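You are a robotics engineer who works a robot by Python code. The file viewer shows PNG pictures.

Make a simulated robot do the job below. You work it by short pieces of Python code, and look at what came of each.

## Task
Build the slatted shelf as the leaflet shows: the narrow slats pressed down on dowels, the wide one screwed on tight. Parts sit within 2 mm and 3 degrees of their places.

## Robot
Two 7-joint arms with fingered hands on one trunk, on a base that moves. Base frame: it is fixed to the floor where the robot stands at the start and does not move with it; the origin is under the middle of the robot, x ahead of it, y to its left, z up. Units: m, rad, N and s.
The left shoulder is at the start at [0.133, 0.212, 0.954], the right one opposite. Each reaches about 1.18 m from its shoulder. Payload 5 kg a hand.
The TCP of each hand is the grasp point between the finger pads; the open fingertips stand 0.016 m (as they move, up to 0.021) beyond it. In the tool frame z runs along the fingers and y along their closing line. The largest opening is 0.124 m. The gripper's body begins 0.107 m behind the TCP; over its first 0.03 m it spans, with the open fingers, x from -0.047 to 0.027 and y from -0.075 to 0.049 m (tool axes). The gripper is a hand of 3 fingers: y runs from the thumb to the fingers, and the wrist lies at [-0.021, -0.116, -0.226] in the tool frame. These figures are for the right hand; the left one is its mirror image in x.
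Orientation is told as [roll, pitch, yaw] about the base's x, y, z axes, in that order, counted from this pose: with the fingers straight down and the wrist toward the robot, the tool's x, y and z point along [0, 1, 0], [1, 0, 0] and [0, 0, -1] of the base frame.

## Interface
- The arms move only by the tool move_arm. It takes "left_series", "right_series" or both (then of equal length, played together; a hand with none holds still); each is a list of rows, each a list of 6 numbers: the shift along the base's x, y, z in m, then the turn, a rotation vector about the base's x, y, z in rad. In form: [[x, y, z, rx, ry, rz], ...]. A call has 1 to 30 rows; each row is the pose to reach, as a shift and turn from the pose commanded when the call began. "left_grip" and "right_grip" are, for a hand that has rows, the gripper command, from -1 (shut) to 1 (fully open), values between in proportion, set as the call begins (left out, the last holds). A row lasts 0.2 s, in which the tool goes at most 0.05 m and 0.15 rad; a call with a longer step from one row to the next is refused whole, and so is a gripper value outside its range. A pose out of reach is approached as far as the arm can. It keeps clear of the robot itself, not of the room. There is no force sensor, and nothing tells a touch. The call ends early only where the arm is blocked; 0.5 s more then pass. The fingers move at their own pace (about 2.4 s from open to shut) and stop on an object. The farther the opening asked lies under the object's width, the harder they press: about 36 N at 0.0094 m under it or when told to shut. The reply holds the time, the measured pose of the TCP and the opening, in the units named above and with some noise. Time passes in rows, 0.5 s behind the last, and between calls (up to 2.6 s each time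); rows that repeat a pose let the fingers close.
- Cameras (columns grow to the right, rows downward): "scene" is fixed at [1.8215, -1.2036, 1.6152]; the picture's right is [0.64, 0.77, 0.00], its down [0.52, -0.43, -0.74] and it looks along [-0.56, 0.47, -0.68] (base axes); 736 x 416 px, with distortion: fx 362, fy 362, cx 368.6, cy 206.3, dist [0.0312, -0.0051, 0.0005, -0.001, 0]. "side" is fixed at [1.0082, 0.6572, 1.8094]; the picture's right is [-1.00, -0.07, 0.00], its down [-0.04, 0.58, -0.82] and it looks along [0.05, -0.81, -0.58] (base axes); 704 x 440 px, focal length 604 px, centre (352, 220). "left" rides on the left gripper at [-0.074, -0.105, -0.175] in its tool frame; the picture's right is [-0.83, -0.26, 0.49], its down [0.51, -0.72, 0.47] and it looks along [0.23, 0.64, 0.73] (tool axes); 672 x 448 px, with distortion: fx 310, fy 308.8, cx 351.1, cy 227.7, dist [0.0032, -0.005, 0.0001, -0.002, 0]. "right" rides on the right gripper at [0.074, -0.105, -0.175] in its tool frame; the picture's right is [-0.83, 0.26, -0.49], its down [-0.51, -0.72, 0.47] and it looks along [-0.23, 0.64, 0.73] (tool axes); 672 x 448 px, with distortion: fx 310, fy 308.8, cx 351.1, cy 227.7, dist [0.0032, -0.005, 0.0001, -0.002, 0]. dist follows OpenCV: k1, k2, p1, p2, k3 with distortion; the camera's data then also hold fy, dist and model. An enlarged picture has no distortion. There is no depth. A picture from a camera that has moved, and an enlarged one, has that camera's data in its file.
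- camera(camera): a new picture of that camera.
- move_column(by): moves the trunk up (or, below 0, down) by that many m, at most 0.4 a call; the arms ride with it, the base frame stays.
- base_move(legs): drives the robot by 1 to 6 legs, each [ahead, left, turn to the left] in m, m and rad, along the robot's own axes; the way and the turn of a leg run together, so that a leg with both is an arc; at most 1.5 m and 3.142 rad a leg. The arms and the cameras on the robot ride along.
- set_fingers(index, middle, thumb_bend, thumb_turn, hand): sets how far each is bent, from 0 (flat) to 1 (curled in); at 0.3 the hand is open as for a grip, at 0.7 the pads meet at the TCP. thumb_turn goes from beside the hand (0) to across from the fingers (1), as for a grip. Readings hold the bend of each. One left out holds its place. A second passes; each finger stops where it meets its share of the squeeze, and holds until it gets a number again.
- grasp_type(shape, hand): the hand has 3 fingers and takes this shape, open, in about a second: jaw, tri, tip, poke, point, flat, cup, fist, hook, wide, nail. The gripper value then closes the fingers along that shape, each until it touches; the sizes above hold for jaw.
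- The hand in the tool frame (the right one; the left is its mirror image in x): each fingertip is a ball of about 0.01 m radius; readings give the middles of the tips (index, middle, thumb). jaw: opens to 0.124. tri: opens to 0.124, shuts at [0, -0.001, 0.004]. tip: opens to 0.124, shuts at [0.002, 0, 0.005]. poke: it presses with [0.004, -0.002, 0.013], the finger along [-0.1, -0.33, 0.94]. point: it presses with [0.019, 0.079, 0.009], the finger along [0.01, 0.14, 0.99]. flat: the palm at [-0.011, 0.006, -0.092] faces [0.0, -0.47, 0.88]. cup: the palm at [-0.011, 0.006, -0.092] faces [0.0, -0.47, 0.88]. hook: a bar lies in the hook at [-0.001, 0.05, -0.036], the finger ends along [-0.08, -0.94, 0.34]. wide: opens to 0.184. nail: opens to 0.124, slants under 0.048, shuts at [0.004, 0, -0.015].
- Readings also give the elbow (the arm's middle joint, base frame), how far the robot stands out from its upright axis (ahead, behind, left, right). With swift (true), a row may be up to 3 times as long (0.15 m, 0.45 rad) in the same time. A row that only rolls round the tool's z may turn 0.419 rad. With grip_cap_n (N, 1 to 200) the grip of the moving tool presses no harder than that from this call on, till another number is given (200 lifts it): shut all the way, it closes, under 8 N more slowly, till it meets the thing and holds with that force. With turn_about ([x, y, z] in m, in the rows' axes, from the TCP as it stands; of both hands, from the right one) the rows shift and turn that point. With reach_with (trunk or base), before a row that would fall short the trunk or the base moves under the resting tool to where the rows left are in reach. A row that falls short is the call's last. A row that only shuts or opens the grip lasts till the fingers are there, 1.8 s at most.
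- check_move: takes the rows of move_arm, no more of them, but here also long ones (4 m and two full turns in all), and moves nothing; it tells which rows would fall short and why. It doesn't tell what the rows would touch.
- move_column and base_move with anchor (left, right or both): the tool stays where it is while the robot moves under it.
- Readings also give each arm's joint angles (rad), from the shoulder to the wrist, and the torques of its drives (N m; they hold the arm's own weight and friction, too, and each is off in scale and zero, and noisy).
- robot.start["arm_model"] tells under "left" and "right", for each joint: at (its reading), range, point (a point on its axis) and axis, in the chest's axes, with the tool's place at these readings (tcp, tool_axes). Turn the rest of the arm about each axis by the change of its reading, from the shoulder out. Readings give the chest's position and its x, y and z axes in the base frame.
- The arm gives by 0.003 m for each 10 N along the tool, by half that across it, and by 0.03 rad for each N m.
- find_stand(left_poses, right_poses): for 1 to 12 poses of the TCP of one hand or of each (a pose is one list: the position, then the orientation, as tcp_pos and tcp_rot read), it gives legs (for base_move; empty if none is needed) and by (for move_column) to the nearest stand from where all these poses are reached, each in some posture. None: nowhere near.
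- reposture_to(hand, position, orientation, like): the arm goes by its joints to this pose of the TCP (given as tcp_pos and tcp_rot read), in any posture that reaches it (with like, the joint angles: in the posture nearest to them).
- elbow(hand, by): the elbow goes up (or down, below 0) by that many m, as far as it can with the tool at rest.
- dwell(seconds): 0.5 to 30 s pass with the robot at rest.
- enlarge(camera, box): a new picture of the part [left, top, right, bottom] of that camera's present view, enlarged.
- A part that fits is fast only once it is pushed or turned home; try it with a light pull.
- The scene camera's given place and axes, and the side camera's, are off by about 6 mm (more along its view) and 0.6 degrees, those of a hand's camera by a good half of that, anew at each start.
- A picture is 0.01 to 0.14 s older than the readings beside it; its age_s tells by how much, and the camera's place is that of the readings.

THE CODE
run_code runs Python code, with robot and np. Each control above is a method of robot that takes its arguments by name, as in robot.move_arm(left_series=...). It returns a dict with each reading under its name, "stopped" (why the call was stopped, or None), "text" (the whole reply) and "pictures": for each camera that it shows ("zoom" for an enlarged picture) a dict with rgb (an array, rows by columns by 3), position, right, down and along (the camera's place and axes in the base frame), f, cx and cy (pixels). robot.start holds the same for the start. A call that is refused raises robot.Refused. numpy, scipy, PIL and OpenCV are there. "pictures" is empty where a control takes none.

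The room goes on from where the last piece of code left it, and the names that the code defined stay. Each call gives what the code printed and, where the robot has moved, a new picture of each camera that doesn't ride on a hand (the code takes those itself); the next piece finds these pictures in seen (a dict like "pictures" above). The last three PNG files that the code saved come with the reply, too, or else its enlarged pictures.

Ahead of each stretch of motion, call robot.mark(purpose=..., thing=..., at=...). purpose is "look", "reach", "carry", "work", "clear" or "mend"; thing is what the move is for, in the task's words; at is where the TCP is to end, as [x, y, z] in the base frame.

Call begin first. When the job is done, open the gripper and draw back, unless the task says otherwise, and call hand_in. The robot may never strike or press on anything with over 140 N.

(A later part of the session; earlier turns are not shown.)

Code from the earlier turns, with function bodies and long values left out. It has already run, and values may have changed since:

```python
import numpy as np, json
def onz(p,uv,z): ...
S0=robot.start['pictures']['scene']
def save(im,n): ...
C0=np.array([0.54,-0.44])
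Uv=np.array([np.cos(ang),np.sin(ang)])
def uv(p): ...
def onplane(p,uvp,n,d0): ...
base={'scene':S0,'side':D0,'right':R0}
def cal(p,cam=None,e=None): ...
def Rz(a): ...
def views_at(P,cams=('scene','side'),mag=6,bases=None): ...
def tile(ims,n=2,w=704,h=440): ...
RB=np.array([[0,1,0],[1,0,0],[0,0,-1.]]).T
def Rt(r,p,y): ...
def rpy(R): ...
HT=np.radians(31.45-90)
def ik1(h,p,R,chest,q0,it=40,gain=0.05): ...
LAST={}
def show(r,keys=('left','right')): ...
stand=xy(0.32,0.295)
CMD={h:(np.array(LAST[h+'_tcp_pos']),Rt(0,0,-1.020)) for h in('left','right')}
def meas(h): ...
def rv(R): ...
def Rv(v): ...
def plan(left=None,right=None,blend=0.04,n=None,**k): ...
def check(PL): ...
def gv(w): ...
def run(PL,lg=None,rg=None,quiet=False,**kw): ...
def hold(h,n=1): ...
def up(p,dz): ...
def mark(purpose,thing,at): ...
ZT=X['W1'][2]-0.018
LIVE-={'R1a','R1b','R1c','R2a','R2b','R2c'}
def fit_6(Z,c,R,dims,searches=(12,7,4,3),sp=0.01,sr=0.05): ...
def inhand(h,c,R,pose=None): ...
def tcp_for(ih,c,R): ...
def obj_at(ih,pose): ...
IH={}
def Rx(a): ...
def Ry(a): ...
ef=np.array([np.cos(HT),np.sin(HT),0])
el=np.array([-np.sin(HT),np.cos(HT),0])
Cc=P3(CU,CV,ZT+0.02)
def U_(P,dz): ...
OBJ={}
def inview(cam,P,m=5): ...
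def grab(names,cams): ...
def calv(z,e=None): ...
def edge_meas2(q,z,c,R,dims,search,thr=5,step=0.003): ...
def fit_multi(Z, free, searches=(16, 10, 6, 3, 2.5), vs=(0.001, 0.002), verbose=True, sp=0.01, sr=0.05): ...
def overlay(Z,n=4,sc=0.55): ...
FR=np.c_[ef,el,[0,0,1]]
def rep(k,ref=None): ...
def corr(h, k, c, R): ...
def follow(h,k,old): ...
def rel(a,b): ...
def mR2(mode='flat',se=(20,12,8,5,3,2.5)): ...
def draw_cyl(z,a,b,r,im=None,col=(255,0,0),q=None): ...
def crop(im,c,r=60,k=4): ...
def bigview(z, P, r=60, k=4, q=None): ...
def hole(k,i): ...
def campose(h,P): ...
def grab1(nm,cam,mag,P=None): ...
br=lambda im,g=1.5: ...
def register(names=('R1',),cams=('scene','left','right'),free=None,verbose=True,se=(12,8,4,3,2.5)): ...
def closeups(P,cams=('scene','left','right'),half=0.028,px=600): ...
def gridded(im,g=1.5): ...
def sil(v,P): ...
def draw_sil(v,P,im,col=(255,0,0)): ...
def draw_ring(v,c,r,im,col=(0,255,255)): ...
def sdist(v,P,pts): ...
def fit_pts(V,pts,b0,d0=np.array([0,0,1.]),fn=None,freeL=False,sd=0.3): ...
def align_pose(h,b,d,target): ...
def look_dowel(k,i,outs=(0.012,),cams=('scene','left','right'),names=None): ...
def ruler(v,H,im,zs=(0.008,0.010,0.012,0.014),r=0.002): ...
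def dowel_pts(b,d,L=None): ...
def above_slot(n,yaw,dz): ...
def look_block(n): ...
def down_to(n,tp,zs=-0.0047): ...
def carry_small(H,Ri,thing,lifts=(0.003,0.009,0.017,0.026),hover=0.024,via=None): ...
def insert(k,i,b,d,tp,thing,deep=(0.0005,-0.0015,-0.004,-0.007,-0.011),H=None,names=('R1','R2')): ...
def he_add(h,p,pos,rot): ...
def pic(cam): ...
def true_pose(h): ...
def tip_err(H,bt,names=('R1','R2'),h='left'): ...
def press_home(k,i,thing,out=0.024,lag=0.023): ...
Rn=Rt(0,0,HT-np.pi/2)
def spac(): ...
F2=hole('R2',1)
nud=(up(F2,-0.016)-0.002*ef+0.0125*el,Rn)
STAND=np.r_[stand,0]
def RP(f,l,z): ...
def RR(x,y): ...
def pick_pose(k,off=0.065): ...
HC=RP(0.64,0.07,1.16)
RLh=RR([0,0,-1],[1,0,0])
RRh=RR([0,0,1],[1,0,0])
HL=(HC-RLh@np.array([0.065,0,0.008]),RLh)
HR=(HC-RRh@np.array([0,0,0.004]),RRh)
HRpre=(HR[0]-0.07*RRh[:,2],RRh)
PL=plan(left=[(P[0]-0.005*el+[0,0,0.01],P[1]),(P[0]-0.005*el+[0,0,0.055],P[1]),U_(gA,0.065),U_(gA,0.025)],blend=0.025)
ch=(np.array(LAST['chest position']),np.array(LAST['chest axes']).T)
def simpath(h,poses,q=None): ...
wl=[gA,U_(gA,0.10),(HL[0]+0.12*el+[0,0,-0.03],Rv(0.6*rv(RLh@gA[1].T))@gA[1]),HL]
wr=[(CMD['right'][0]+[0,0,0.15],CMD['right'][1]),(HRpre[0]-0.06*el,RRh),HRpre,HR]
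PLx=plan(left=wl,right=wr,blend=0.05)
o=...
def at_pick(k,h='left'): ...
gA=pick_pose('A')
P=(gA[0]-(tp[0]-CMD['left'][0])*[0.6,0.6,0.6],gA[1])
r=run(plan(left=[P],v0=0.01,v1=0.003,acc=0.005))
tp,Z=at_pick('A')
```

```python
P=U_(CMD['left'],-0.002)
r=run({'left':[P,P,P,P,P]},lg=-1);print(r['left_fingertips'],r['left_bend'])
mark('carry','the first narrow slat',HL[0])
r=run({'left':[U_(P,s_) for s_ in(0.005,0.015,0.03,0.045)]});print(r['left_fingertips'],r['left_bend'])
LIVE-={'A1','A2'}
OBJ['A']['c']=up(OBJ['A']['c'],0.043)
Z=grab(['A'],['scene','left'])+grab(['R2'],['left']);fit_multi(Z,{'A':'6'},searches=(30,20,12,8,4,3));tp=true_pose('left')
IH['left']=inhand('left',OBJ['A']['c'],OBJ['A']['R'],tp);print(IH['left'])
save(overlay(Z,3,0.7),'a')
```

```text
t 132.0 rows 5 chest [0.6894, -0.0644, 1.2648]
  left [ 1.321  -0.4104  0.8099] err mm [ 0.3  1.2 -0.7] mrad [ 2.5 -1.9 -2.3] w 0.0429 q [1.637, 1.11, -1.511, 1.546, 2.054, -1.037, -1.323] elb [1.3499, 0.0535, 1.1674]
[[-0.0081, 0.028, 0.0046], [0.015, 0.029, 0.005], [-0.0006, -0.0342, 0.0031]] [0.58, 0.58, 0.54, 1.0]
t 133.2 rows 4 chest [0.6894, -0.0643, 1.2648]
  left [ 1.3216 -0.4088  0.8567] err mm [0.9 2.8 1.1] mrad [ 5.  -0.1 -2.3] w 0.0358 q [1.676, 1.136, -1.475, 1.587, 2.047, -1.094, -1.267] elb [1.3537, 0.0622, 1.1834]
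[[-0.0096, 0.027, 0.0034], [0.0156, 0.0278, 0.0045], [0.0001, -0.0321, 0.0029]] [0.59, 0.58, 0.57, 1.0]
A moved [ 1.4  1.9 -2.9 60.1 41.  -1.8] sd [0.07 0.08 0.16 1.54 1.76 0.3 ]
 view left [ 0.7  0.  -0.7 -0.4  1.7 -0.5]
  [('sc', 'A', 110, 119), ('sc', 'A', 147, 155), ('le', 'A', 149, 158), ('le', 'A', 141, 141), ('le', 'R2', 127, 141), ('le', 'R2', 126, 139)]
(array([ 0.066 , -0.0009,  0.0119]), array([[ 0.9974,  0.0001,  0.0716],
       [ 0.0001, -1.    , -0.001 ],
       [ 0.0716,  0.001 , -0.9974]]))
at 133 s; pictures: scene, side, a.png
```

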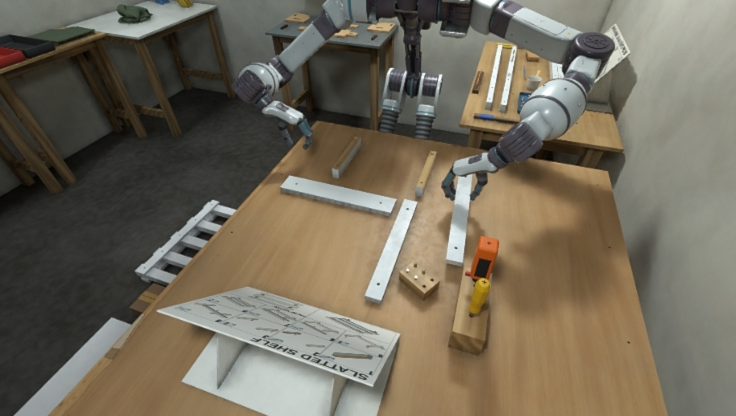

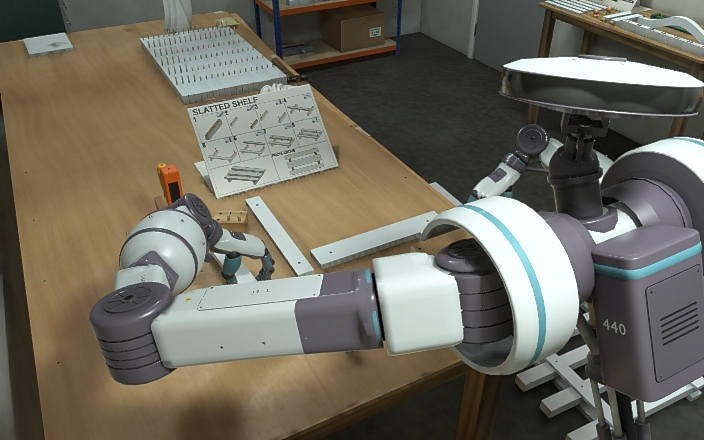

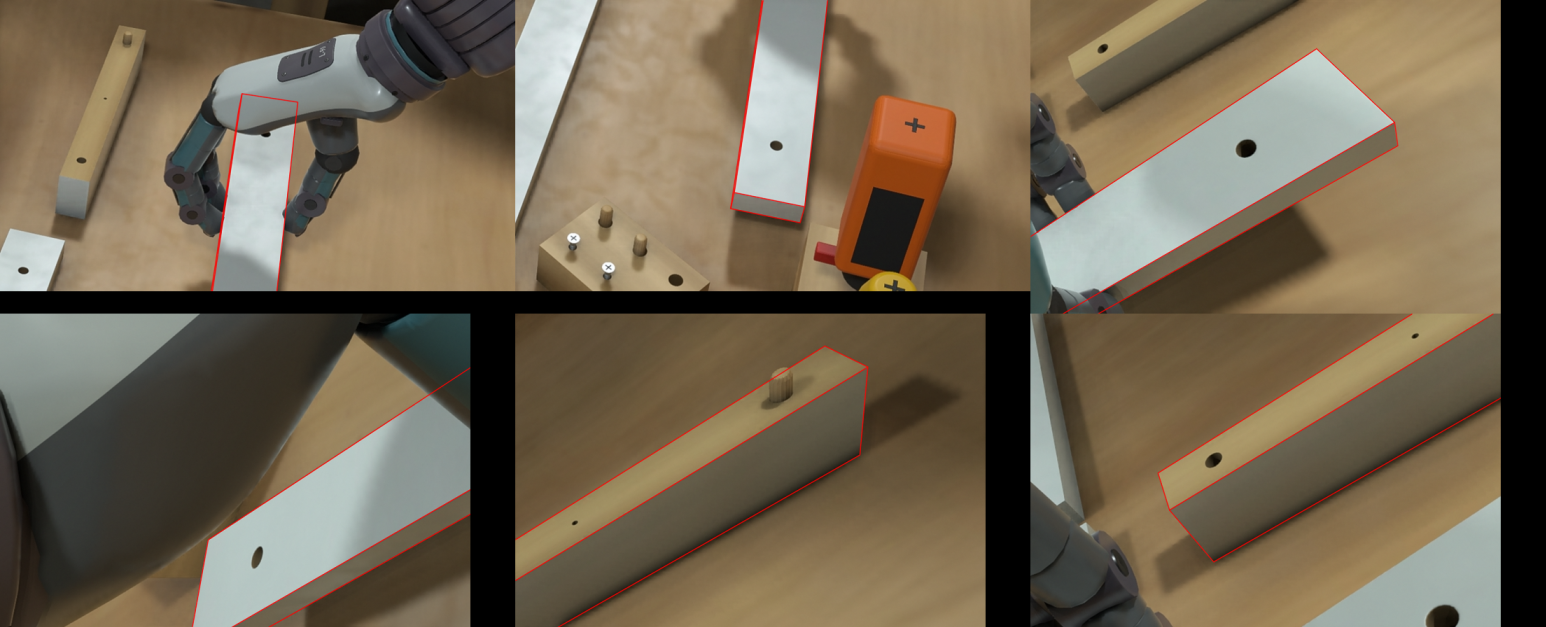

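```python
HC=RP(0.64,0.07,1.19)
def corners(c,R,dims): return np.array([c+R@(np.array([a,b_,d_])*dims/2) for a in(-1,1) for b_ in(-1,1) for d_ in(-1,1)])
def handover_plan(k):
    Rs=RLh@np.diag([np.sign(IH['left'][1][0,0]),-np.sign(IH['left'][1][0,0]),-1.])
    HL=tcp_for(IH['left'],HC,Rs);HR=(HC-RRh@np.array([-0.002,0,0.004]),RRh);HRpre=(HR[0]-0.06*RRh[:,2],RRh)
    P=CMD['left'];rot=rv(HL[1]@P[1].T);Q=CMD['right']
    wl=[(P[0]+[0,0,0.12]-0.03*ef,P[1]),(0.45*P[0]+0.55*HL[0]+[0,0,0.10]+0.04*el,Rv(0.5*rot)@P[1]),HL]
    wr=[(Q[0]+[0,0,0.14],Q[1]),(HRpre[0]-0.08*el+[0,0,-0.02],Rv(0.85*rv(RRh@Q[1].T))@Q[1]),HRpre]
    PL=plan(left=wl,right=wr,blend=0.08);check(PL)
    lo=[];dd=[];dh=[]
    for pose,pr in zip(PL['left'],PL['right']):
        c,R=obj_at(IH['left'],pose);pts=c+np.outer(np.linspace(-.2,.2,21),R[:,0]);lo.append(pts[:,2].min())
        dd.append(np.min(np.linalg.norm(pts-np.c_[np.full(21,1.571),np.full(21,-0.668),np.clip(pts[:,2],0.8,1.02)],axis=1)));dh.append(np.min(np.linalg.norm(pts-pr[0],axis=1)))
    print('low',np.round(lo,2),'\ndriver',np.round(dd,2),'\nright hand',np.round(dh,2));return PL,HL
PL,HL=handover_plan('A')
```

```text
20 rows: every row is in reach
left fingertips at the last pose, as now bent (base frame): [[1.073, -0.554, 1.266], [1.074, -0.554, 1.241], [1.043, -0.503, 1.257]]
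right fingertips at the last pose, as now bent (base frame): [[1.024, -0.593, 1.2], [1.023, -0.592, 1.176], [0.985, -0.533, 1.192]]
low [0.85 0.88 0.92 0.94 0.96 0.96 0.96 0.97 0.97 0.98 0.98 0.98 0.97 0.97 0.97 0.97 0.97 0.98 0.99 0.99] 
driver [0.11 0.11 0.12 0.13 0.13 0.14 0.15 0.17 0.19 0.21 0.23 0.26 0.3  0.33 0.37 0.41 0.45 0.49 0.52 0.53] 
right hand [0.62 0.62 0.61 0.59 0.56 0.52 0.49 0.46 0.43 0.4  0.38 0.35 0.32 0.29 0.26 0.22 0.17 0.12 0.09 0.06]
at 133 s; pictures: scene, side
```

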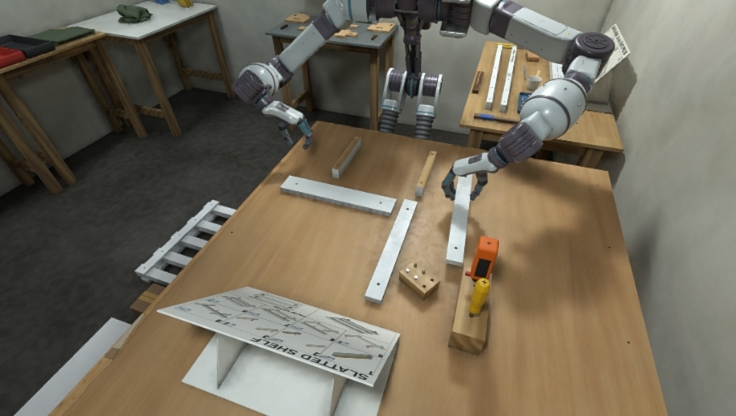

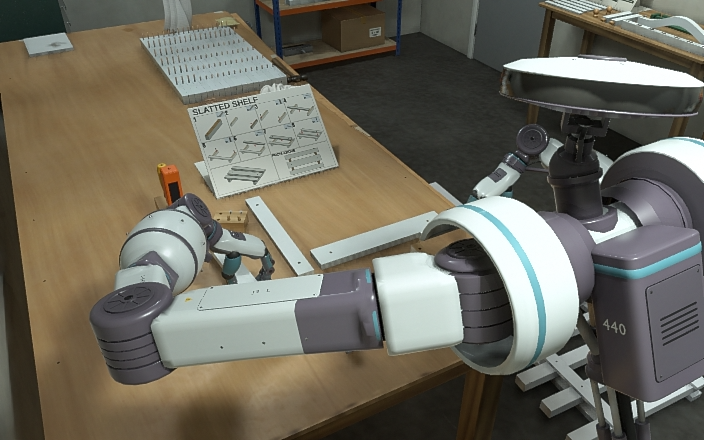

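```python
mark('carry','the first narrow slat',HL[0])
r=run(PL,rg=gv(0.072));print(r['left_fingertips'])
def held_fit(k,h,cams=('scene','left','right'),se=(24,14,8,4,3),extra=()):
    OBJ[k]['c'],OBJ[k]['R']=obj_at(IH[h],meas(h))
    Z=grab([k],list(cams))
    for nm,cs in extra: Z+=grab([nm],cs)
    fit_multi(Z,{k:'6'},searches=se);tp=true_pose(h);IH[h]=inhand(h,OBJ[k]['c'],OBJ[k]['R'],tp);print('in',h,(IH[h][0]*1000).round(1),IH[h][1][:,0].round(3),IH[h][1][:,2].round(3));return Z
Z=held_fit('A','left')
save(overlay(Z,3,0.6),'a');save(tile([base['left']['rgb'],base['right']['rgb']]),'b')
```

```text
t 138.4 rows 20 chest [0.6908, -0.0643, 1.2644]
  left [ 1.0607 -0.5293  1.2566] err mm [-1.9 -0.5 -0.1] mrad [ 3.8 -2.6  1.9] w 0.0361 q [2.391, 1.21, -2.0, 2.243, 2.351, 0.112, 0.805] elb [1.3525, 0.0975, 1.3122]
  right [ 1.0019 -0.5655  1.1908] err mm [ 0.5 -0.3 -1.2] mrad [ 0.6 -1.  -1.1] w 0.0698 q [0.838, 0.471, -0.262, 2.246, 1.079, -0.815, 1.382] elb [0.4465, -0.4661, 0.8707]
[[-0.0078, 0.0267, 0.0038], [0.0162, 0.0269, 0.0045], [0.0001, -0.0321, 0.0029]]
A moved [ 1.3  1.5  0.8 19.1 -7.   7. ] sd [0.47 0.43 0.47 0.97 1.09 1.31]
 view left [ 2.8  0.3 -1.3 -1.7 -0.5  2.8]
 view right [-1.3  0.7 -0.4 -0.9 -0.5 -0.8]
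  [('sc', 'A', 123, 128), ('sc', 'A', 165, 168), ('le', 'A', 109, 140), ('le', 'A', 97, 143), ('ri', 'A', 157, 162), ('ri', 'A', 107, 135)]
in left [66.5 -1.7 10.7] [ 0.999 -0.013  0.052] [ 0.052 -0.007 -0.999]
at 138 s; pictures: scene, side, a.png, b.png
```

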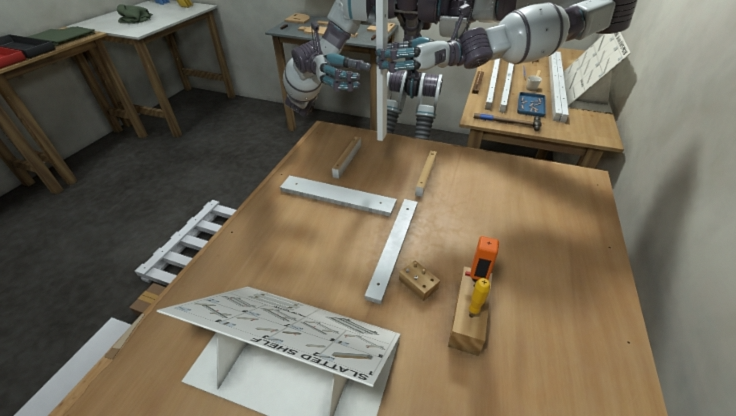

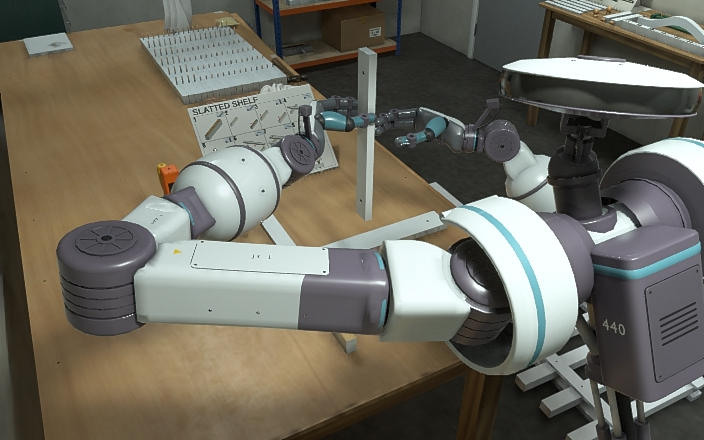

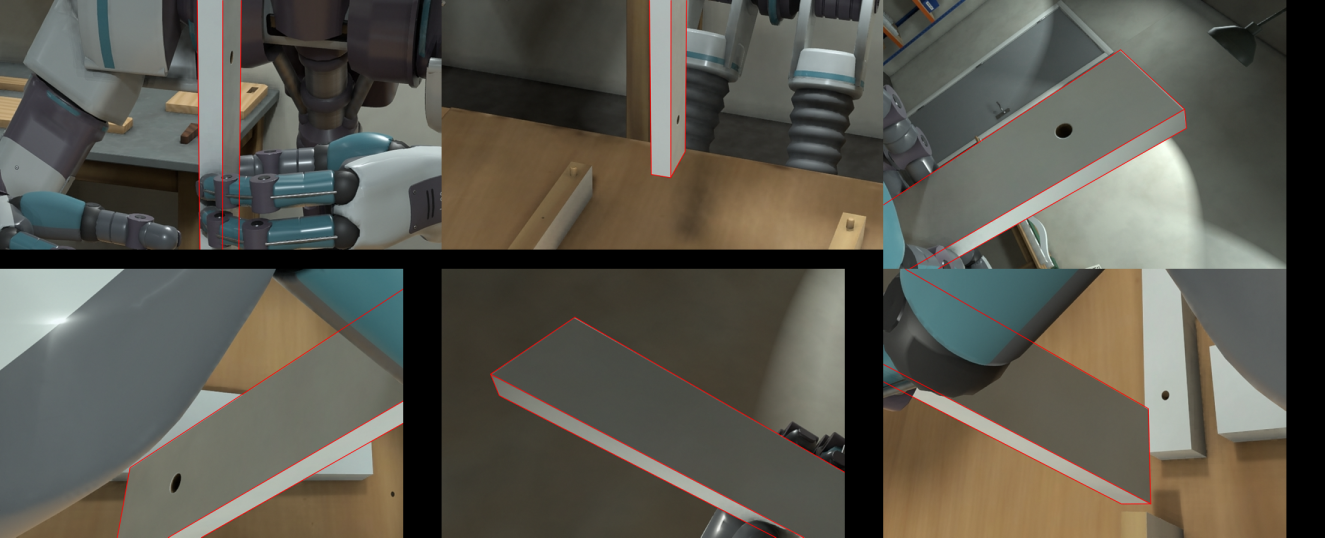

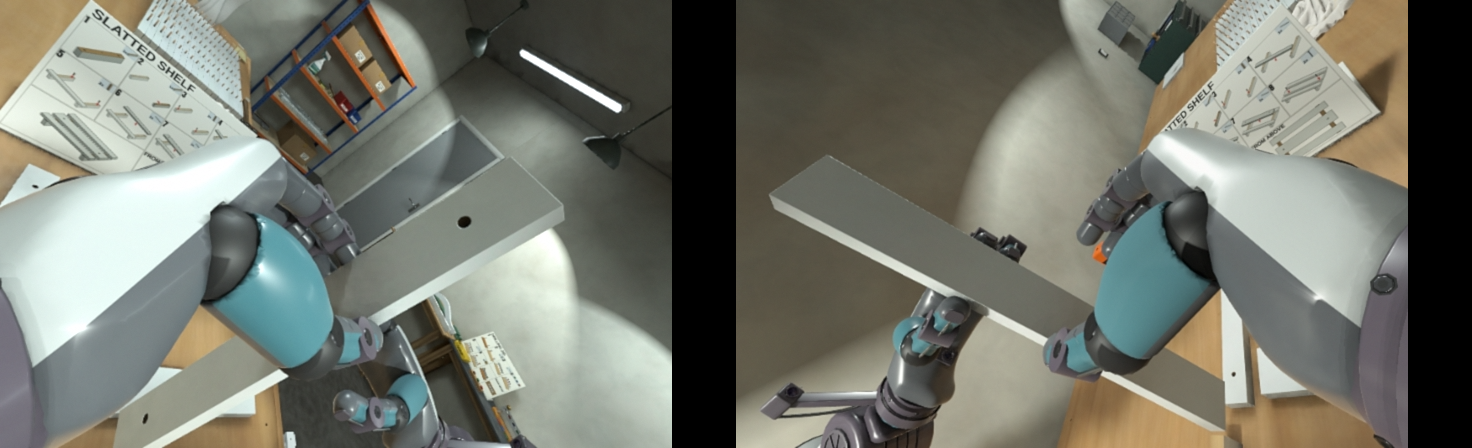

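```python
mark('reach','the first narrow slat',HC)
r=robot.elbow(hand='right',by=0.22);show(r,('right',))
o=OBJ['A']
def take_pose(k,h='right',zc=0.0045):
    o=OBJ[k];z=o['R'][:,2]*np.sign(o['R'][:,2]@CMD[h][1][:,2]);x=o['R'][:,0]*np.sign(o['R'][:,0]@CMD[h][1][:,0]);R=np.c_[x,np.cross(z,x),z]
    return o['c']-R@np.array([-0.002,-0.001,zc]),R
Z=held_fit('A','left',cams=('scene','side','left','right'),se=(12,8,4,3))
tr=true_pose('right');T=take_pose('A');P=(T[0]-0.7*(tr[0]-CMD['right'][0]),T[1]);print((tr[0]-CMD['right'][0])*1000,rv(T[1]@CMD['right'][1].T))
PL=plan(right=[P],v0=0.012,v1=0.004,acc=0.008);check(PL)
```

```text
t 140.6 stopped None
  right [1.0022, -0.5654, 1.1908] [1.574, 0.001, -1.022] w 0.0698 q [1.312, 0.99, -0.956, 2.246, 0.559, -0.283, 2.269] elb [0.3157, -0.589, 1.0847]
A moved [ 0.1  0.6  0.7 -2.3  2.2 -2.6] sd [0.03 0.06 0.07 0.37 0.22 1.11]
 view left [ 2.6  1.1 -1.4 -1.1 -1.5  1.5]
 view right [-1.   1.6 -1.  -2.1 -0.6 -0.8]
  [('sc', 'A', 121, 127), ('sc', 'A', 166, 171), ('si', 'A', 145, 154), ('si', 'A', 128, 155), ('le', 'A', 111, 134), ('le', 'A', 93, 140), ('ri', 'A', 156, 162), ('ri', 'A', 105, 138)]
in left [66.5 -1.7 10.7] [ 0.999 -0.013  0.051] [ 0.051 -0.005 -0.999]
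[ 0.2299  0.9286 -1.1447] [ 0.0226 -0.0107  0.0053]
4 rows: every row is in reach
right fingertips at the last pose, as now bent (base frame): [[1.079, -0.57, 1.201], [1.08, -0.57, 1.176], [1.029, -0.493, 1.194]]
at 141 s; pictures: scene, side, 851_zoom.png, 853_zoom.png, 854_zoom.png
```

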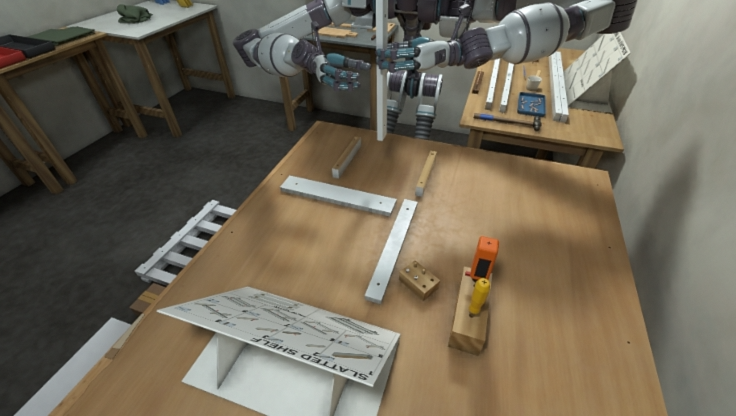

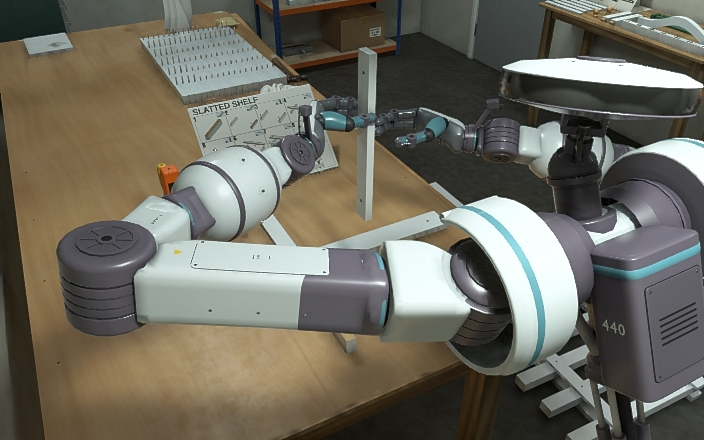

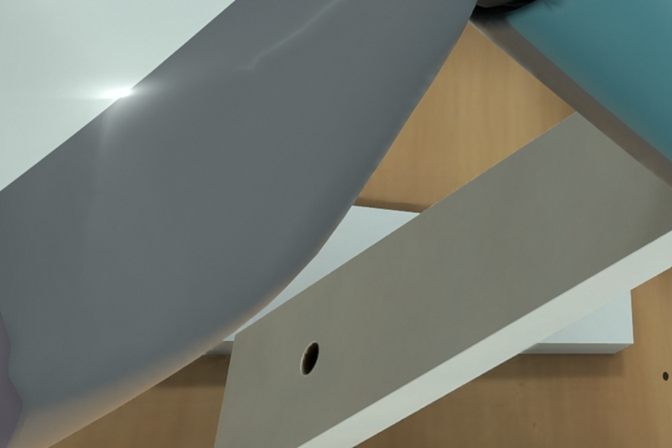

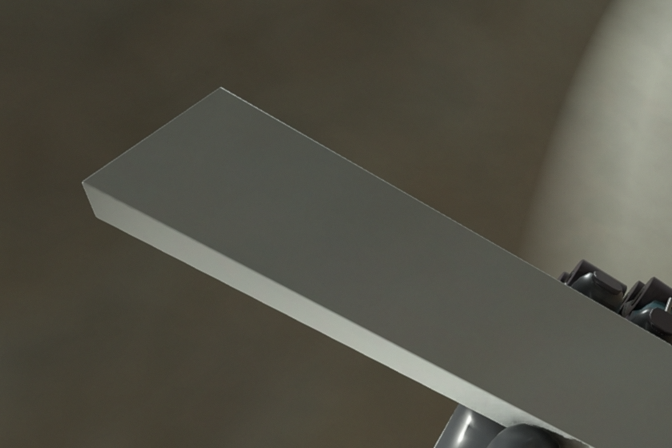

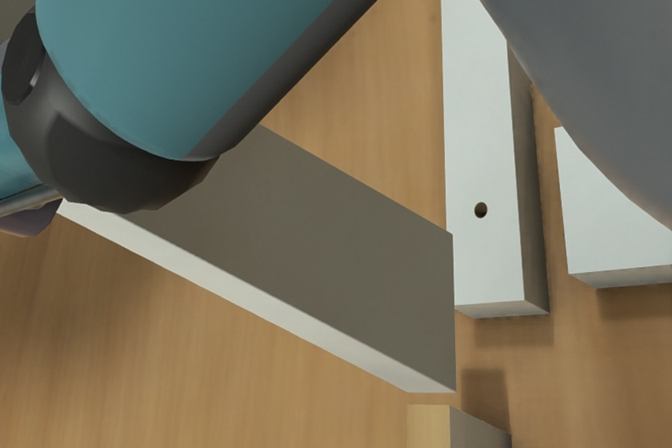

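```python
mark('reach','the first narrow slat',P[0])
r=run(PL)
Z=held_fit('A','left',cams=('scene','side','left','right'),se=(12,8,4,3));tr=true_pose('right');ih=inhand('right',OBJ['A']['c'],OBJ['A']['R'],tr);print(ih,r['right_fingertips'])
if abs(ih[0][2]-0.0045)<0.0025 and abs(ih[0][1])<0.004:
    r=run(hold('right'),rg=-1,grip_cap_n=200);print(r['right_fingertips'],r['left_fingertips'])
save(tile([br(z['rgb'],1.2) for z in views_at(up(HC,0.03),('scene','side'))]),'a')
```

```text
t 141.8 rows 4 chest [0.6913, -0.0633, 1.2623]
  right [ 1.0495 -0.5335  1.1923] err mm [-1.9  0.5 -0.5] mrad [ 0.5  3.6 -2.6] w 0.0698 q [1.299, 0.838, -0.942, 2.246, 0.469, -0.41, 2.307] elb [0.3725, -0.595, 1.0441]
A moved [ 0.2  0.4  0.5 -3.4  1.6 -0.4] sd [0.03 0.06 0.07 0.37 0.22 1.1 ]
 view left [ 2.3  1.1 -1.2 -1.4 -1.4  0.8]
 view right [-0.5  0.9 -1.4 -2.7 -1.7  0.4]
  [('sc', 'A', 125, 133), ('sc', 'A', 164, 170), ('si', 'A', 144, 154), ('si', 'A', 128, 159), ('le', 'A', 110, 138), ('le', 'A', 103, 143), ('ri', 'A', 153, 169), ('ri', 'A', 108, 140)]
in left [66.5 -1.7 10.7] [ 0.999 -0.013  0.052] [ 0.052 -0.005 -0.999]
(array([-0.0026,  0.001 ,  0.0051]), array([[-1.    , -0.002 , -0.0001],
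       [ 0.002 , -1.    , -0.0051],
       [-0.0001, -0.0051,  1.    ]])) [[0.0077, 0.0451, 0.0055], [-0.0154, 0.0464, 0.0051], [0.0001, -0.0477, 0.0025]]
t 143.9 rows 1 chest [0.6912, -0.0634, 1.2623]
  right [ 1.0497 -0.5338  1.1922] err mm [-1.7  0.2 -0.6] mrad [ 1.6  1.9 -2.6] w 0.0364 q [1.297, 0.838, -0.942, 2.246, 0.469, -0.408, 2.307] elb [0.3768, -0.5946, 1.0443]
[[0.0082, 0.028, 0.0049], [-0.016, 0.0277, 0.0056], [-0.0008, -0.0308, 0.0026]] [[-0.0078, 0.0267, 0.0038], [0.0162, 0.0269, 0.0045], [0.0001, -0.0321, 0.0029]]
at 144 s; pictures: scene, side, a.png
```

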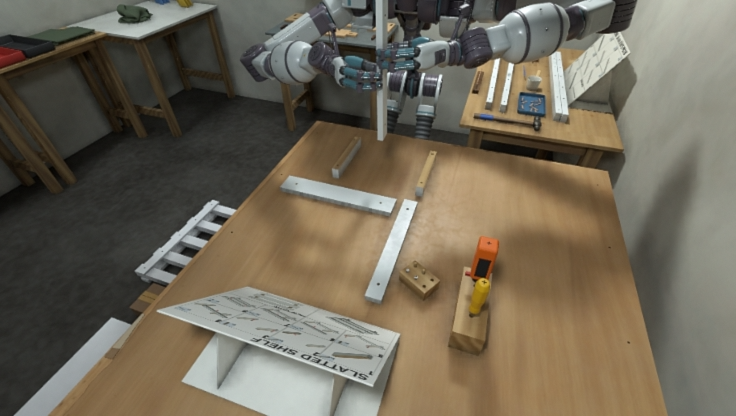

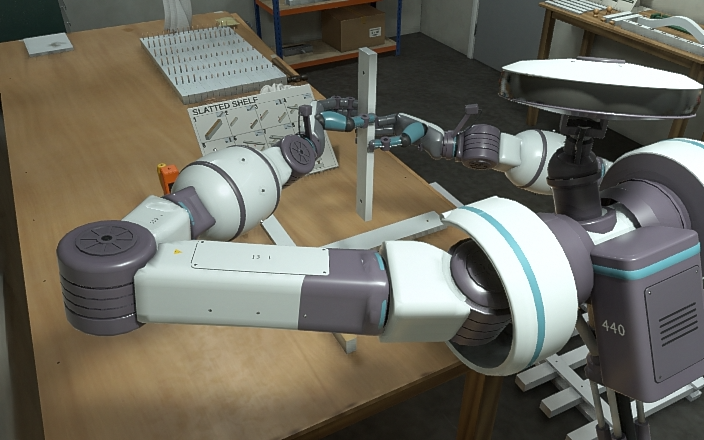

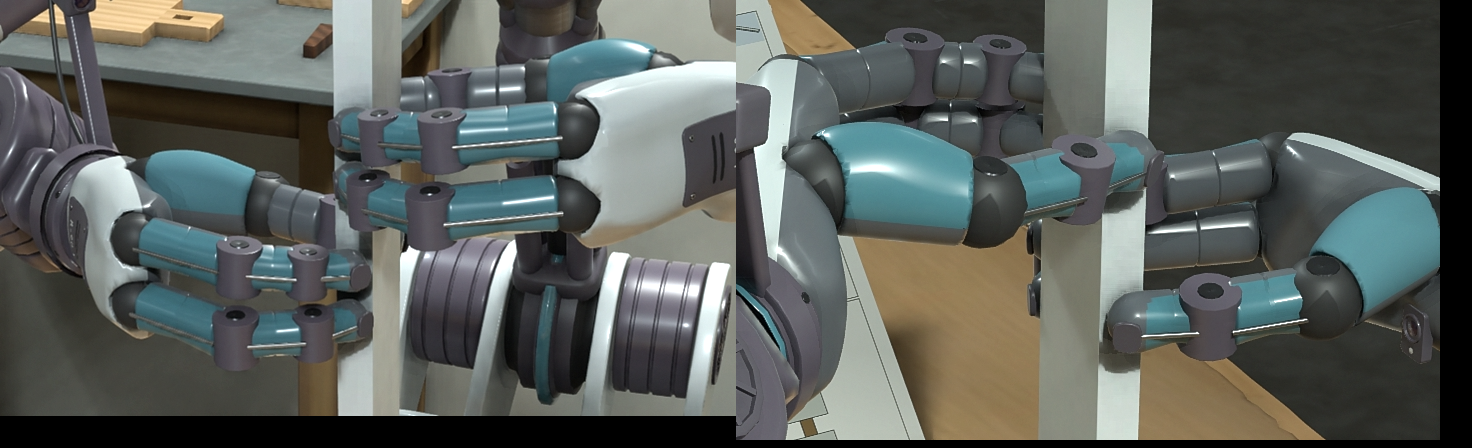

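```python
mark('clear','the first narrow slat',CMD['left'][0])
r=run(hold('left'),lg=gv(0.075))
IH['right']=ih
Z=held_fit('A','right',cams=('scene','side','left','right'),se=(20,12,8,4,3))
def seat(i):
    a,b_=hole('R1',i),hole('R2',i);d=(b_-a)/np.linalg.norm(b_-a);return up((a+b_)/2,0.009),d
def slat_R(ihR,d):
    # level slat along d, in the sense that matches the hand's x and z
    x=d*np.sign(ihR[0,0]);z=np.array([0,0,-1.])*np.sign(ihR[2,2]);return np.c_[x,np.cross(z,x),z]
POBL=(Cc+0.34*el-0.0*ef+[0,0,0.07],Rz(HT-np.pi/2)@Ry(-0.15)@RB)
def handpts(h,P):
    sg=1 if h=='right' else -1
    return P[0]+np.array([[0,0.045,0.005],[0,-0.045,0.005],[0,0.06,-0.05],[0,0,-0.11],[-0.021*sg,-0.116,-0.226],[0.074*sg,-0.105,-0.175]])@P[1].T
def lay_plan(k,i,POBL):
    c,d=seat(i);T=tcp_for(IH['right'],up(c,0.020),slat_R(IH['right'][1],d));P=CMD['right'];Q=CMD['left'];rot=rv(T[1]@P[1].T);rl=rv(POBL[1]@Q[1].T)
    wr=[(P[0]+[0,0,-0.03],Rv(0.08*rot)@P[1]),(0.6*P[0]+0.4*T[0]+0.04*ef,Rv(0.7*rot)@P[1]),(up(T[0],0.07)+0.015*ef,T[1]),T]
    wl=[(Q[0]+0.16*el,Q[1]),(0.55*Q[0]+0.45*POBL[0]+0.20*el+0.03*ef,Rv(0.55*rl)@Q[1]),U_(POBL,0.05),POBL]
    PL=plan(left=wl,right=wr,blend=0.06,v1=0.006);check(PL);lo=[];dh=[]
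    for pose,pl_ in zip(PL['right'],PL['left']):
        c,R=obj_at(IH['right'],pose);pts=c+np.outer(np.linspace(-.2,.2,21),R[:,0]);lo.append(pts[:,2].min());dh.append(np.min(np.linalg.norm(pts[:,None]-handpts('left',pl_)[None],axis=2)))
    print('low',np.round(lo,2),'\nleft hand',np.round(dh,2))
    for h in PL: q,o=simpath(h,PL[h]);print(h,q,np.array(o)[:,1:].T)
    return PL,T
PL,T=lay_plan('A',-1,POBL)
```

```text
t 145.6 rows 1 chest [0.6912, -0.0634, 1.2623]
  left [ 1.0606 -0.5292  1.257 ] err mm [-2.  -0.4  0.3] mrad [ 2.7 -0.9  1.9] w 0.0733 q [2.402, 1.21, -2.005, 2.243, 2.356, 0.11, 0.803] elb [1.349, 0.0987, 1.313]
A moved [  0.1   2.4  -0.   -5.4  -9.5 -12.4] sd [0.03 0.06 0.08 0.37 0.22 1.05]
 view left [ 2.3  1.  -2.2 -0.4  0.  -0.3]
 view right [-0.6  0.9 -1.5 -3.3 -1.6  0.5]
  [('sc', 'A', 123, 128), ('sc', 'A', 168, 172), ('si', 'A', 146, 152), ('si', 'A', 127, 160), ('le', 'A', 136, 150), ('le', 'A', 131, 134), ('ri', 'A', 154, 168), ('ri', 'A', 114, 146)]
in right [-2.9 -0.1  5.2] [-1.     0.011  0.002] [0.002 0.004 1.   ]
21 rows: every row is in reach
left fingertips at the last pose, as now bent (base frame): [[1.246, -0.289, 0.888], [1.258, -0.31, 0.888], [1.331, -0.246, 0.876]]
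right fingertips at the last pose, as now bent (base frame): [[0.976, -0.39, 0.865], [0.955, -0.403, 0.865], [0.938, -0.345, 0.867]]
low [0.98 0.97 0.96 0.95 0.94 0.94 0.94 0.94 0.95 0.95 0.96 0.96 0.96 0.95 0.95 0.94 0.93 0.91 0.89 0.87 0.86] 
left hand [0.05 0.06 0.09 0.12 0.14 0.14 0.14 0.14 0.15 0.15 0.15 0.15 0.15 0.14 0.14 0.14 0.15 0.14 0.13 0.13 0.13]
left [ 0.5789  1.0967 -0.0959  1.8206  1.8858 -1.4923 -1.275 ] [[0.28 0.31 0.34 0.27 0.14 0.17 0.25 0.35 0.44 0.51 0.56 0.46 0.4  0.38 0.37 0.38 0.4  0.43 0.47 0.5  0.51]
 [1.29 1.24 1.22 1.21 1.2  1.18 1.14 1.11 1.08 1.06 1.05 1.05 1.04 1.04 1.04 1.04 1.04 1.04 1.04 1.04 1.04]]
right [ 1.7298  0.3982 -1.779   2.3971  0.57   -1.8407  1.9706] [[0.27 0.27 0.26 0.25 0.24 0.23 0.22 0.22 0.21 0.21 0.21 0.2  0.17 0.14 0.11 0.1  0.09 0.1  0.1  0.11 0.12]
 [1.04 1.05 1.06 1.07 1.08 1.09 1.1  1.11 1.12 1.13 1.13 1.14 1.14 1.14 1.14 1.14 1.14 1.13 1.13 1.12 1.12]]
at 146 s; pictures: scene, side, 879_zoom.png, 881_zoom.png, 882_zoom.png
```

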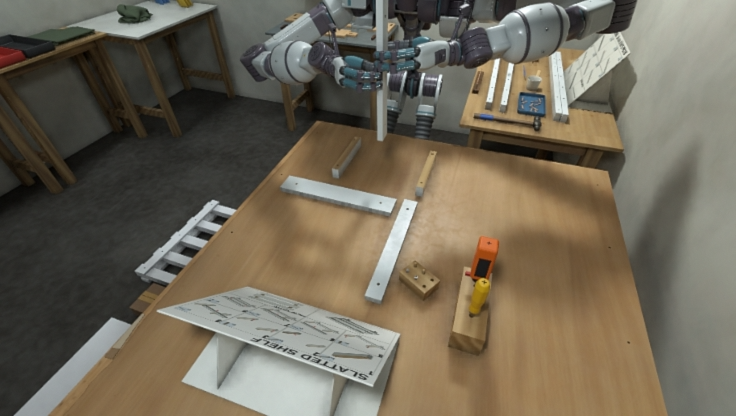

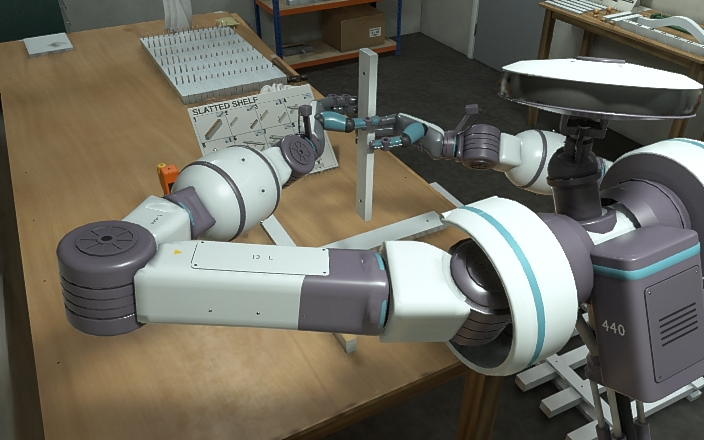

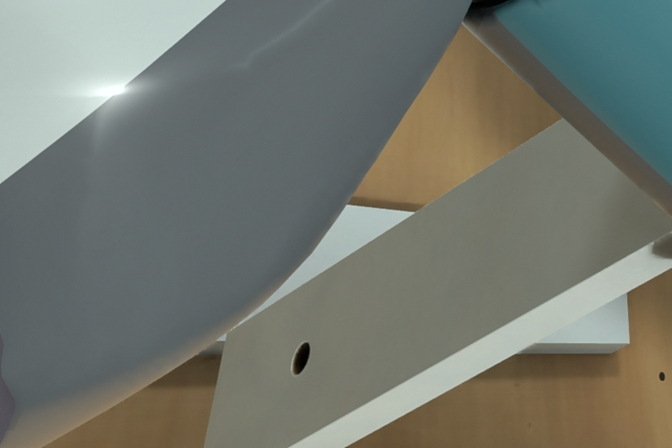

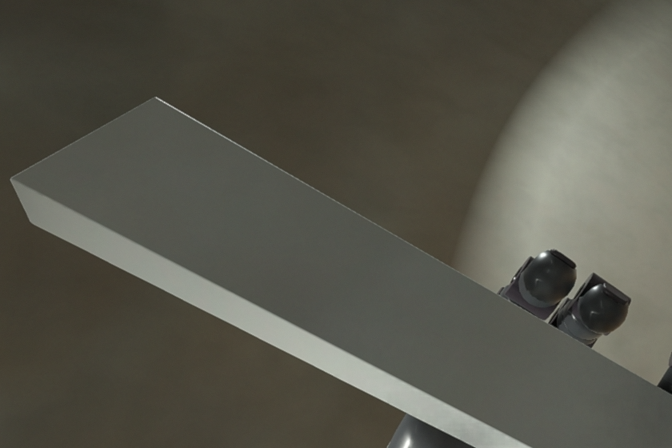

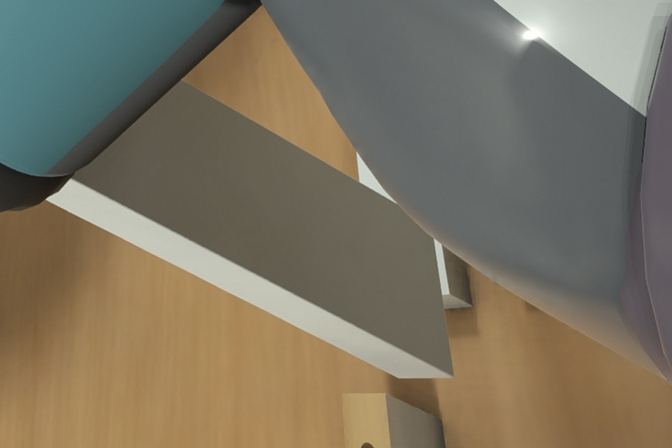

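```python
def elb(h,poses,gain=0.0):
    ch=(np.array(LAST['chest position']),np.array(LAST['chest axes']).T);q=np.array(LAST[h+'_joint angles']);o=[]
    for p,R in poses:
        q,e,m,pts=ik1(h,p,R,ch,q,it=10,gain=gain);o.append(np.r_[uv(pts[3]),pts[3][2],m])
    return np.array(o).round(2)
print(elb('left',PL['left'])[::3].T);print(elb('left',PL['left'],0.03)[::3].T);print(elb('right',PL['right'])[::3].T)
q=cal(S0,'scene');A_=onz(q,[(566,104),(566,76)],0.78);print([uv(a) for a in A_])
for u_ in(1.1,1.15,1.2): print([ (uv(p).round(2),p[2].round(2)) for p in onplane(q,[(631,53),(615,24)],np.r_[Uv,0],u_+C0@Uv)])
```

```text
[[0.98 1.01 1.01 1.   0.99 1.   1.01]
 [0.06 0.14 0.15 0.13 0.11 0.13 0.16]
 [1.29 1.22 1.21 1.18 1.17 1.18 1.19]
 [0.28 0.15 0.01 0.14 0.3  0.47 0.66]]
[[0.98 1.01 1.   0.98 0.97 0.97 0.98]
 [0.06 0.14 0.15 0.12 0.1  0.13 0.17]
 [1.29 1.21 1.18 1.12 1.09 1.08 1.08]
 [0.28 0.23 0.12 0.34 0.51 0.47 0.56]]
[[-0.23 -0.24 -0.23 -0.2  -0.15 -0.08 -0.03]
 [-0.05 -0.07 -0.1  -0.13 -0.17 -0.21 -0.22]
 [ 1.05  1.11  1.16  1.2   1.21  1.2   1.16]
 [ 0.27  0.25  0.22  0.21  0.17  0.09  0.1 ]]
[array([1.0542, 0.5682]), array([1.0677, 0.9245])]
[(array([1.1 , 0.14]), np.float64(1.17)), (array([1.1, 0.5]), np.float64(1.16))]
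[(array([1.15, 0.32]), np.float64(1.11)), (array([1.15, 0.73]), np.float64(1.1))]
[(array([1.2, 0.5]), np.float64(1.06)), (array([1.2 , 0.95]), np.float64(1.05))]
at 146 s; pictures: none, as the robot has not moved
```

```python
mark('carry','the first narrow slat',up(T[0],-0.012))
r=run(PL)
def slat_err(k,i,verbose=True):
    o=OBJ[k];ax=o['R'][:,0]*np.sign(o['R'][:,0]@el);n=o['R'][:,2]*np.sign(o['R'][2,2])
    e=[FR.T@(o['c']+sg*0.155*ax-0.009*n-hole(rl,i)) for sg,rl in((-1,'R1'),(1,'R2'))]
    if verbose: print('hole mouth minus rail hole (fwd,left,up mm): right',(e[0]*1000).round(2),'left',(e[1]*1000).round(2),'roll',round(float(n@ef)*1000,1))
    return e
def meas_slat(k,i,h='right',se=(20,12,8,4,3),cams=('scene','left','right'),others=()):
    if h: OBJ[k]['c'],OBJ[k]['R']=obj_at(IH[h],meas(h))
    Z=grab([k,'R1','R2']+list(others),list(cams));fit_multi(Z,{k:'6','R1':'flat','R2':'flat'},searches=se);spac()
    if h: IH[h]=inhand(h,OBJ[k]['c'],OBJ[k]['R'],true_pose(h))
    return Z,slat_err(k,i)
Z,e=meas_slat('A',-1);save(overlay(Z,4,0.5),'a')
```

```text
t 151.2 rows 21 chest [0.6913, -0.0634, 1.262]
  left [ 1.2917 -0.2717  0.8856] err mm [1.2 0.  0. ] mrad [-3.1 -0.7  2.1] w 0.0734 q [1.08, 1.407, -0.866, 1.82, 2.187, -1.166, -1.443] elb [1.3223, 0.2075, 1.1854]
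  right [ 0.9547 -0.3711  0.8711] err mm [0.1 0.2 1.4] mrad [ 2.8  0.4 -3.4] w 0.0351 q [1.805, 0.379, -1.836, 2.398, 0.616, -1.805, 2.039] elb [0.6274, -0.6436, 1.1469]
A moved [ -0.1   1.5  -0.7  -3.   -0.3 -27.3] sd [0.08 0.08 0.06 1.31 0.79 0.38]
R1 moved [-0.1  0.1 -0.   0.   0.   0. ] sd [ 0.06  0.09 10.   50.   50.    0.48]
R2 moved [ 0.2 -0.3  0.   0.   0.   0.7] sd [ 0.07  0.1  10.   50.   50.    0.37]
 view left [-0.3 -0.2 -0.6 -1.9  0.1 -0.5]
 view right [-0.2  0.6 -0.8 -1.3 -1.1 -0.9]
  [('sc', 'A', 235, 271), ('sc', 'A', 232, 271), ('sc', 'R1', 272, 276), ('sc', 'R1', 268, 272), ('sc', 'R2', 232, 242), ('sc', 'R2', 250, 259), ('le', 'A', 190, 209), ('le', 'A', 177, 185), ('le', 'R1', 51, 76), ('le', 'R1', 99, 108), ('le', 'R2', 99, 109), ('le', 'R2', 43, 50), ('ri', 'A', 171, 175), ('ri', 'A', 112, 150), ('ri', 'R1', 39, 51), ('ri', 'R1', 4, 6), ('ri', 'R2', 136, 137), ('ri', 'R2', 122, 130)]
near 309.45 far 310.41
hole mouth minus rail hole (fwd,left,up mm): right [-6.1   0.76 20.69] left [ 2.98  1.11 20.66] roll -0.2
at 151 s; pictures: scene, side, a.png
```

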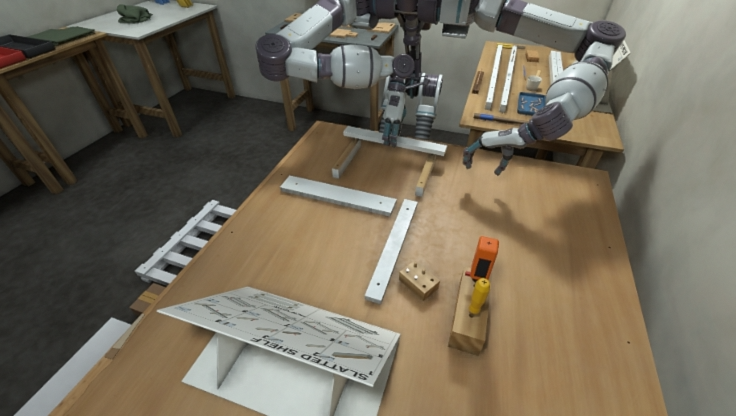

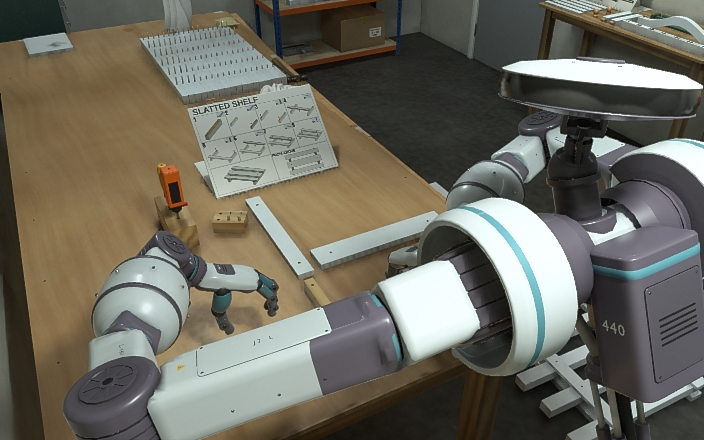

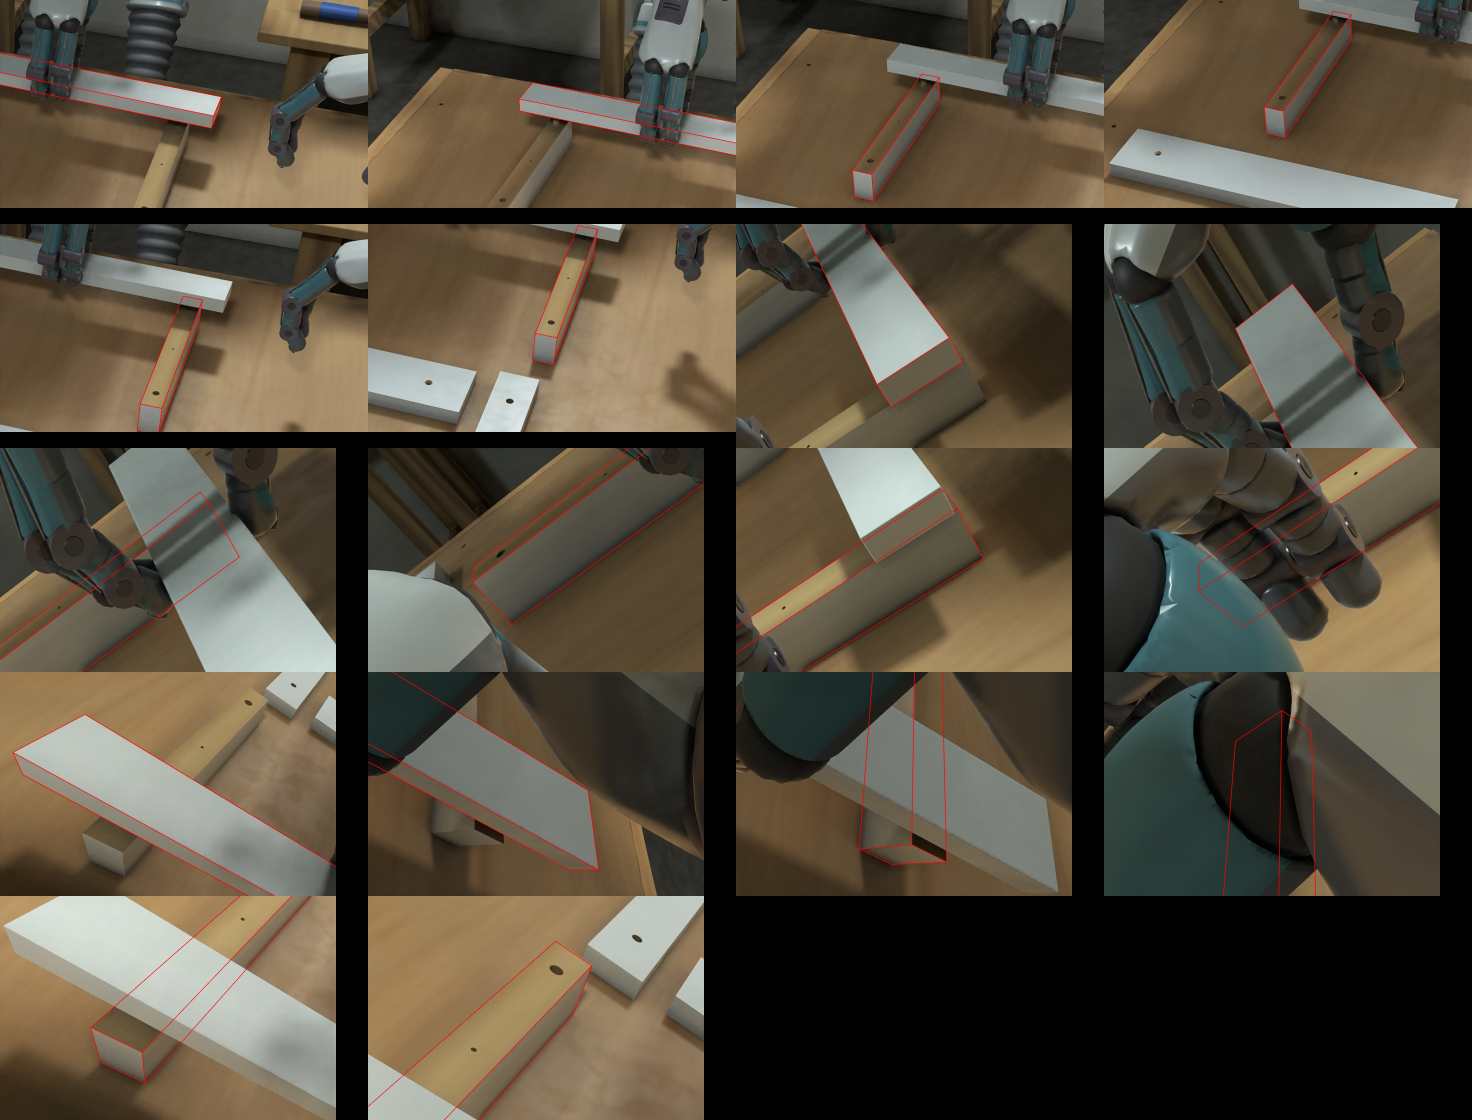

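```python
def slat_to(k,i,dz,gain=1.0):
    c,d=seat(i);o=OBJ[k];x=d*np.sign(o['R'][:,0]@d);z=np.array([0,0,1.])*np.sign(o['R'][2,2]);return corr('right',k,up(c,dz),np.c_[x,np.cross(z,x),z])
P=slat_to('A',-1,0.0125)
mark('carry','the first narrow slat',up(P[0],-0.008))
r=run(plan(right=[P],v0=0.005,v1=0.002,acc=0.003));print(r['right_fingertips'])
Z,e=meas_slat('A',-1,se=(12,8,4,3))
save(overlay([z for z in Z if z['for']=='A'],3,0.5),'a')
```

```text
t 152.3 rows 3 chest [0.6903, -0.0642, 1.2651]
  right [ 0.9551 -0.3729  0.8624] err mm [0.4 0.1 0.9] mrad [ 1.7 -0.1 -4.6] w 0.0351 q [1.805, 0.391, -1.864, 2.393, 0.586, -1.765, 2.018] elb [0.6226, -0.6442, 1.1469]
[[0.0074, 0.0287, 0.0056], [-0.0165, 0.0281, 0.0054], [-0.0004, -0.0301, 0.0026]]
A moved [-1.5  0.5  0.1 -2.4 -1.8  1. ] sd [0.08 0.08 0.05 1.3  0.81 0.37]
R1 moved [ 0.  -0.1  0.  -0.   0.   0.3] sd [ 0.06  0.09 10.   50.   50.    0.49]
R2 moved [-0.1  0.1 -0.   0.  -0.   0.1] sd [ 0.07  0.09 10.   50.   50.    0.37]
 view left [ 0.  -0.2 -0.4 -2.   0.6 -0.3]
 view right [ 0.1  0.8 -1.  -0.2 -0.5 -0. ]
  [('sc', 'A', 225, 252), ('sc', 'A', 249, 272), ('sc', 'R1', 255, 267), ('sc', 'R1', 255, 270), ('sc', 'R2', 219, 244), ('sc', 'R2', 240, 252), ('le', 'A', 187, 202), ('le', 'A', 183, 186), ('le', 'R1', 46, 53), ('le', 'R1', 111, 118), ('le', 'R2', 94, 100), ('le', 'R2', 40, 48), ('ri', 'A', 166, 169), ('ri', 'A', 112, 153), ('ri', 'R1', 54, 60), ('ri', 'R1', 3, 8), ('ri', 'R2', 149, 149), ('ri', 'R2', 134, 135)]
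near 309.49 far 310.43
hole mouth minus rail hole (fwd,left,up mm): right [ 0.5  -1.44 12.31] left [ 0.26 -0.93 12.18] roll -2.2
at 152 s; pictures: scene, side, a.png
```

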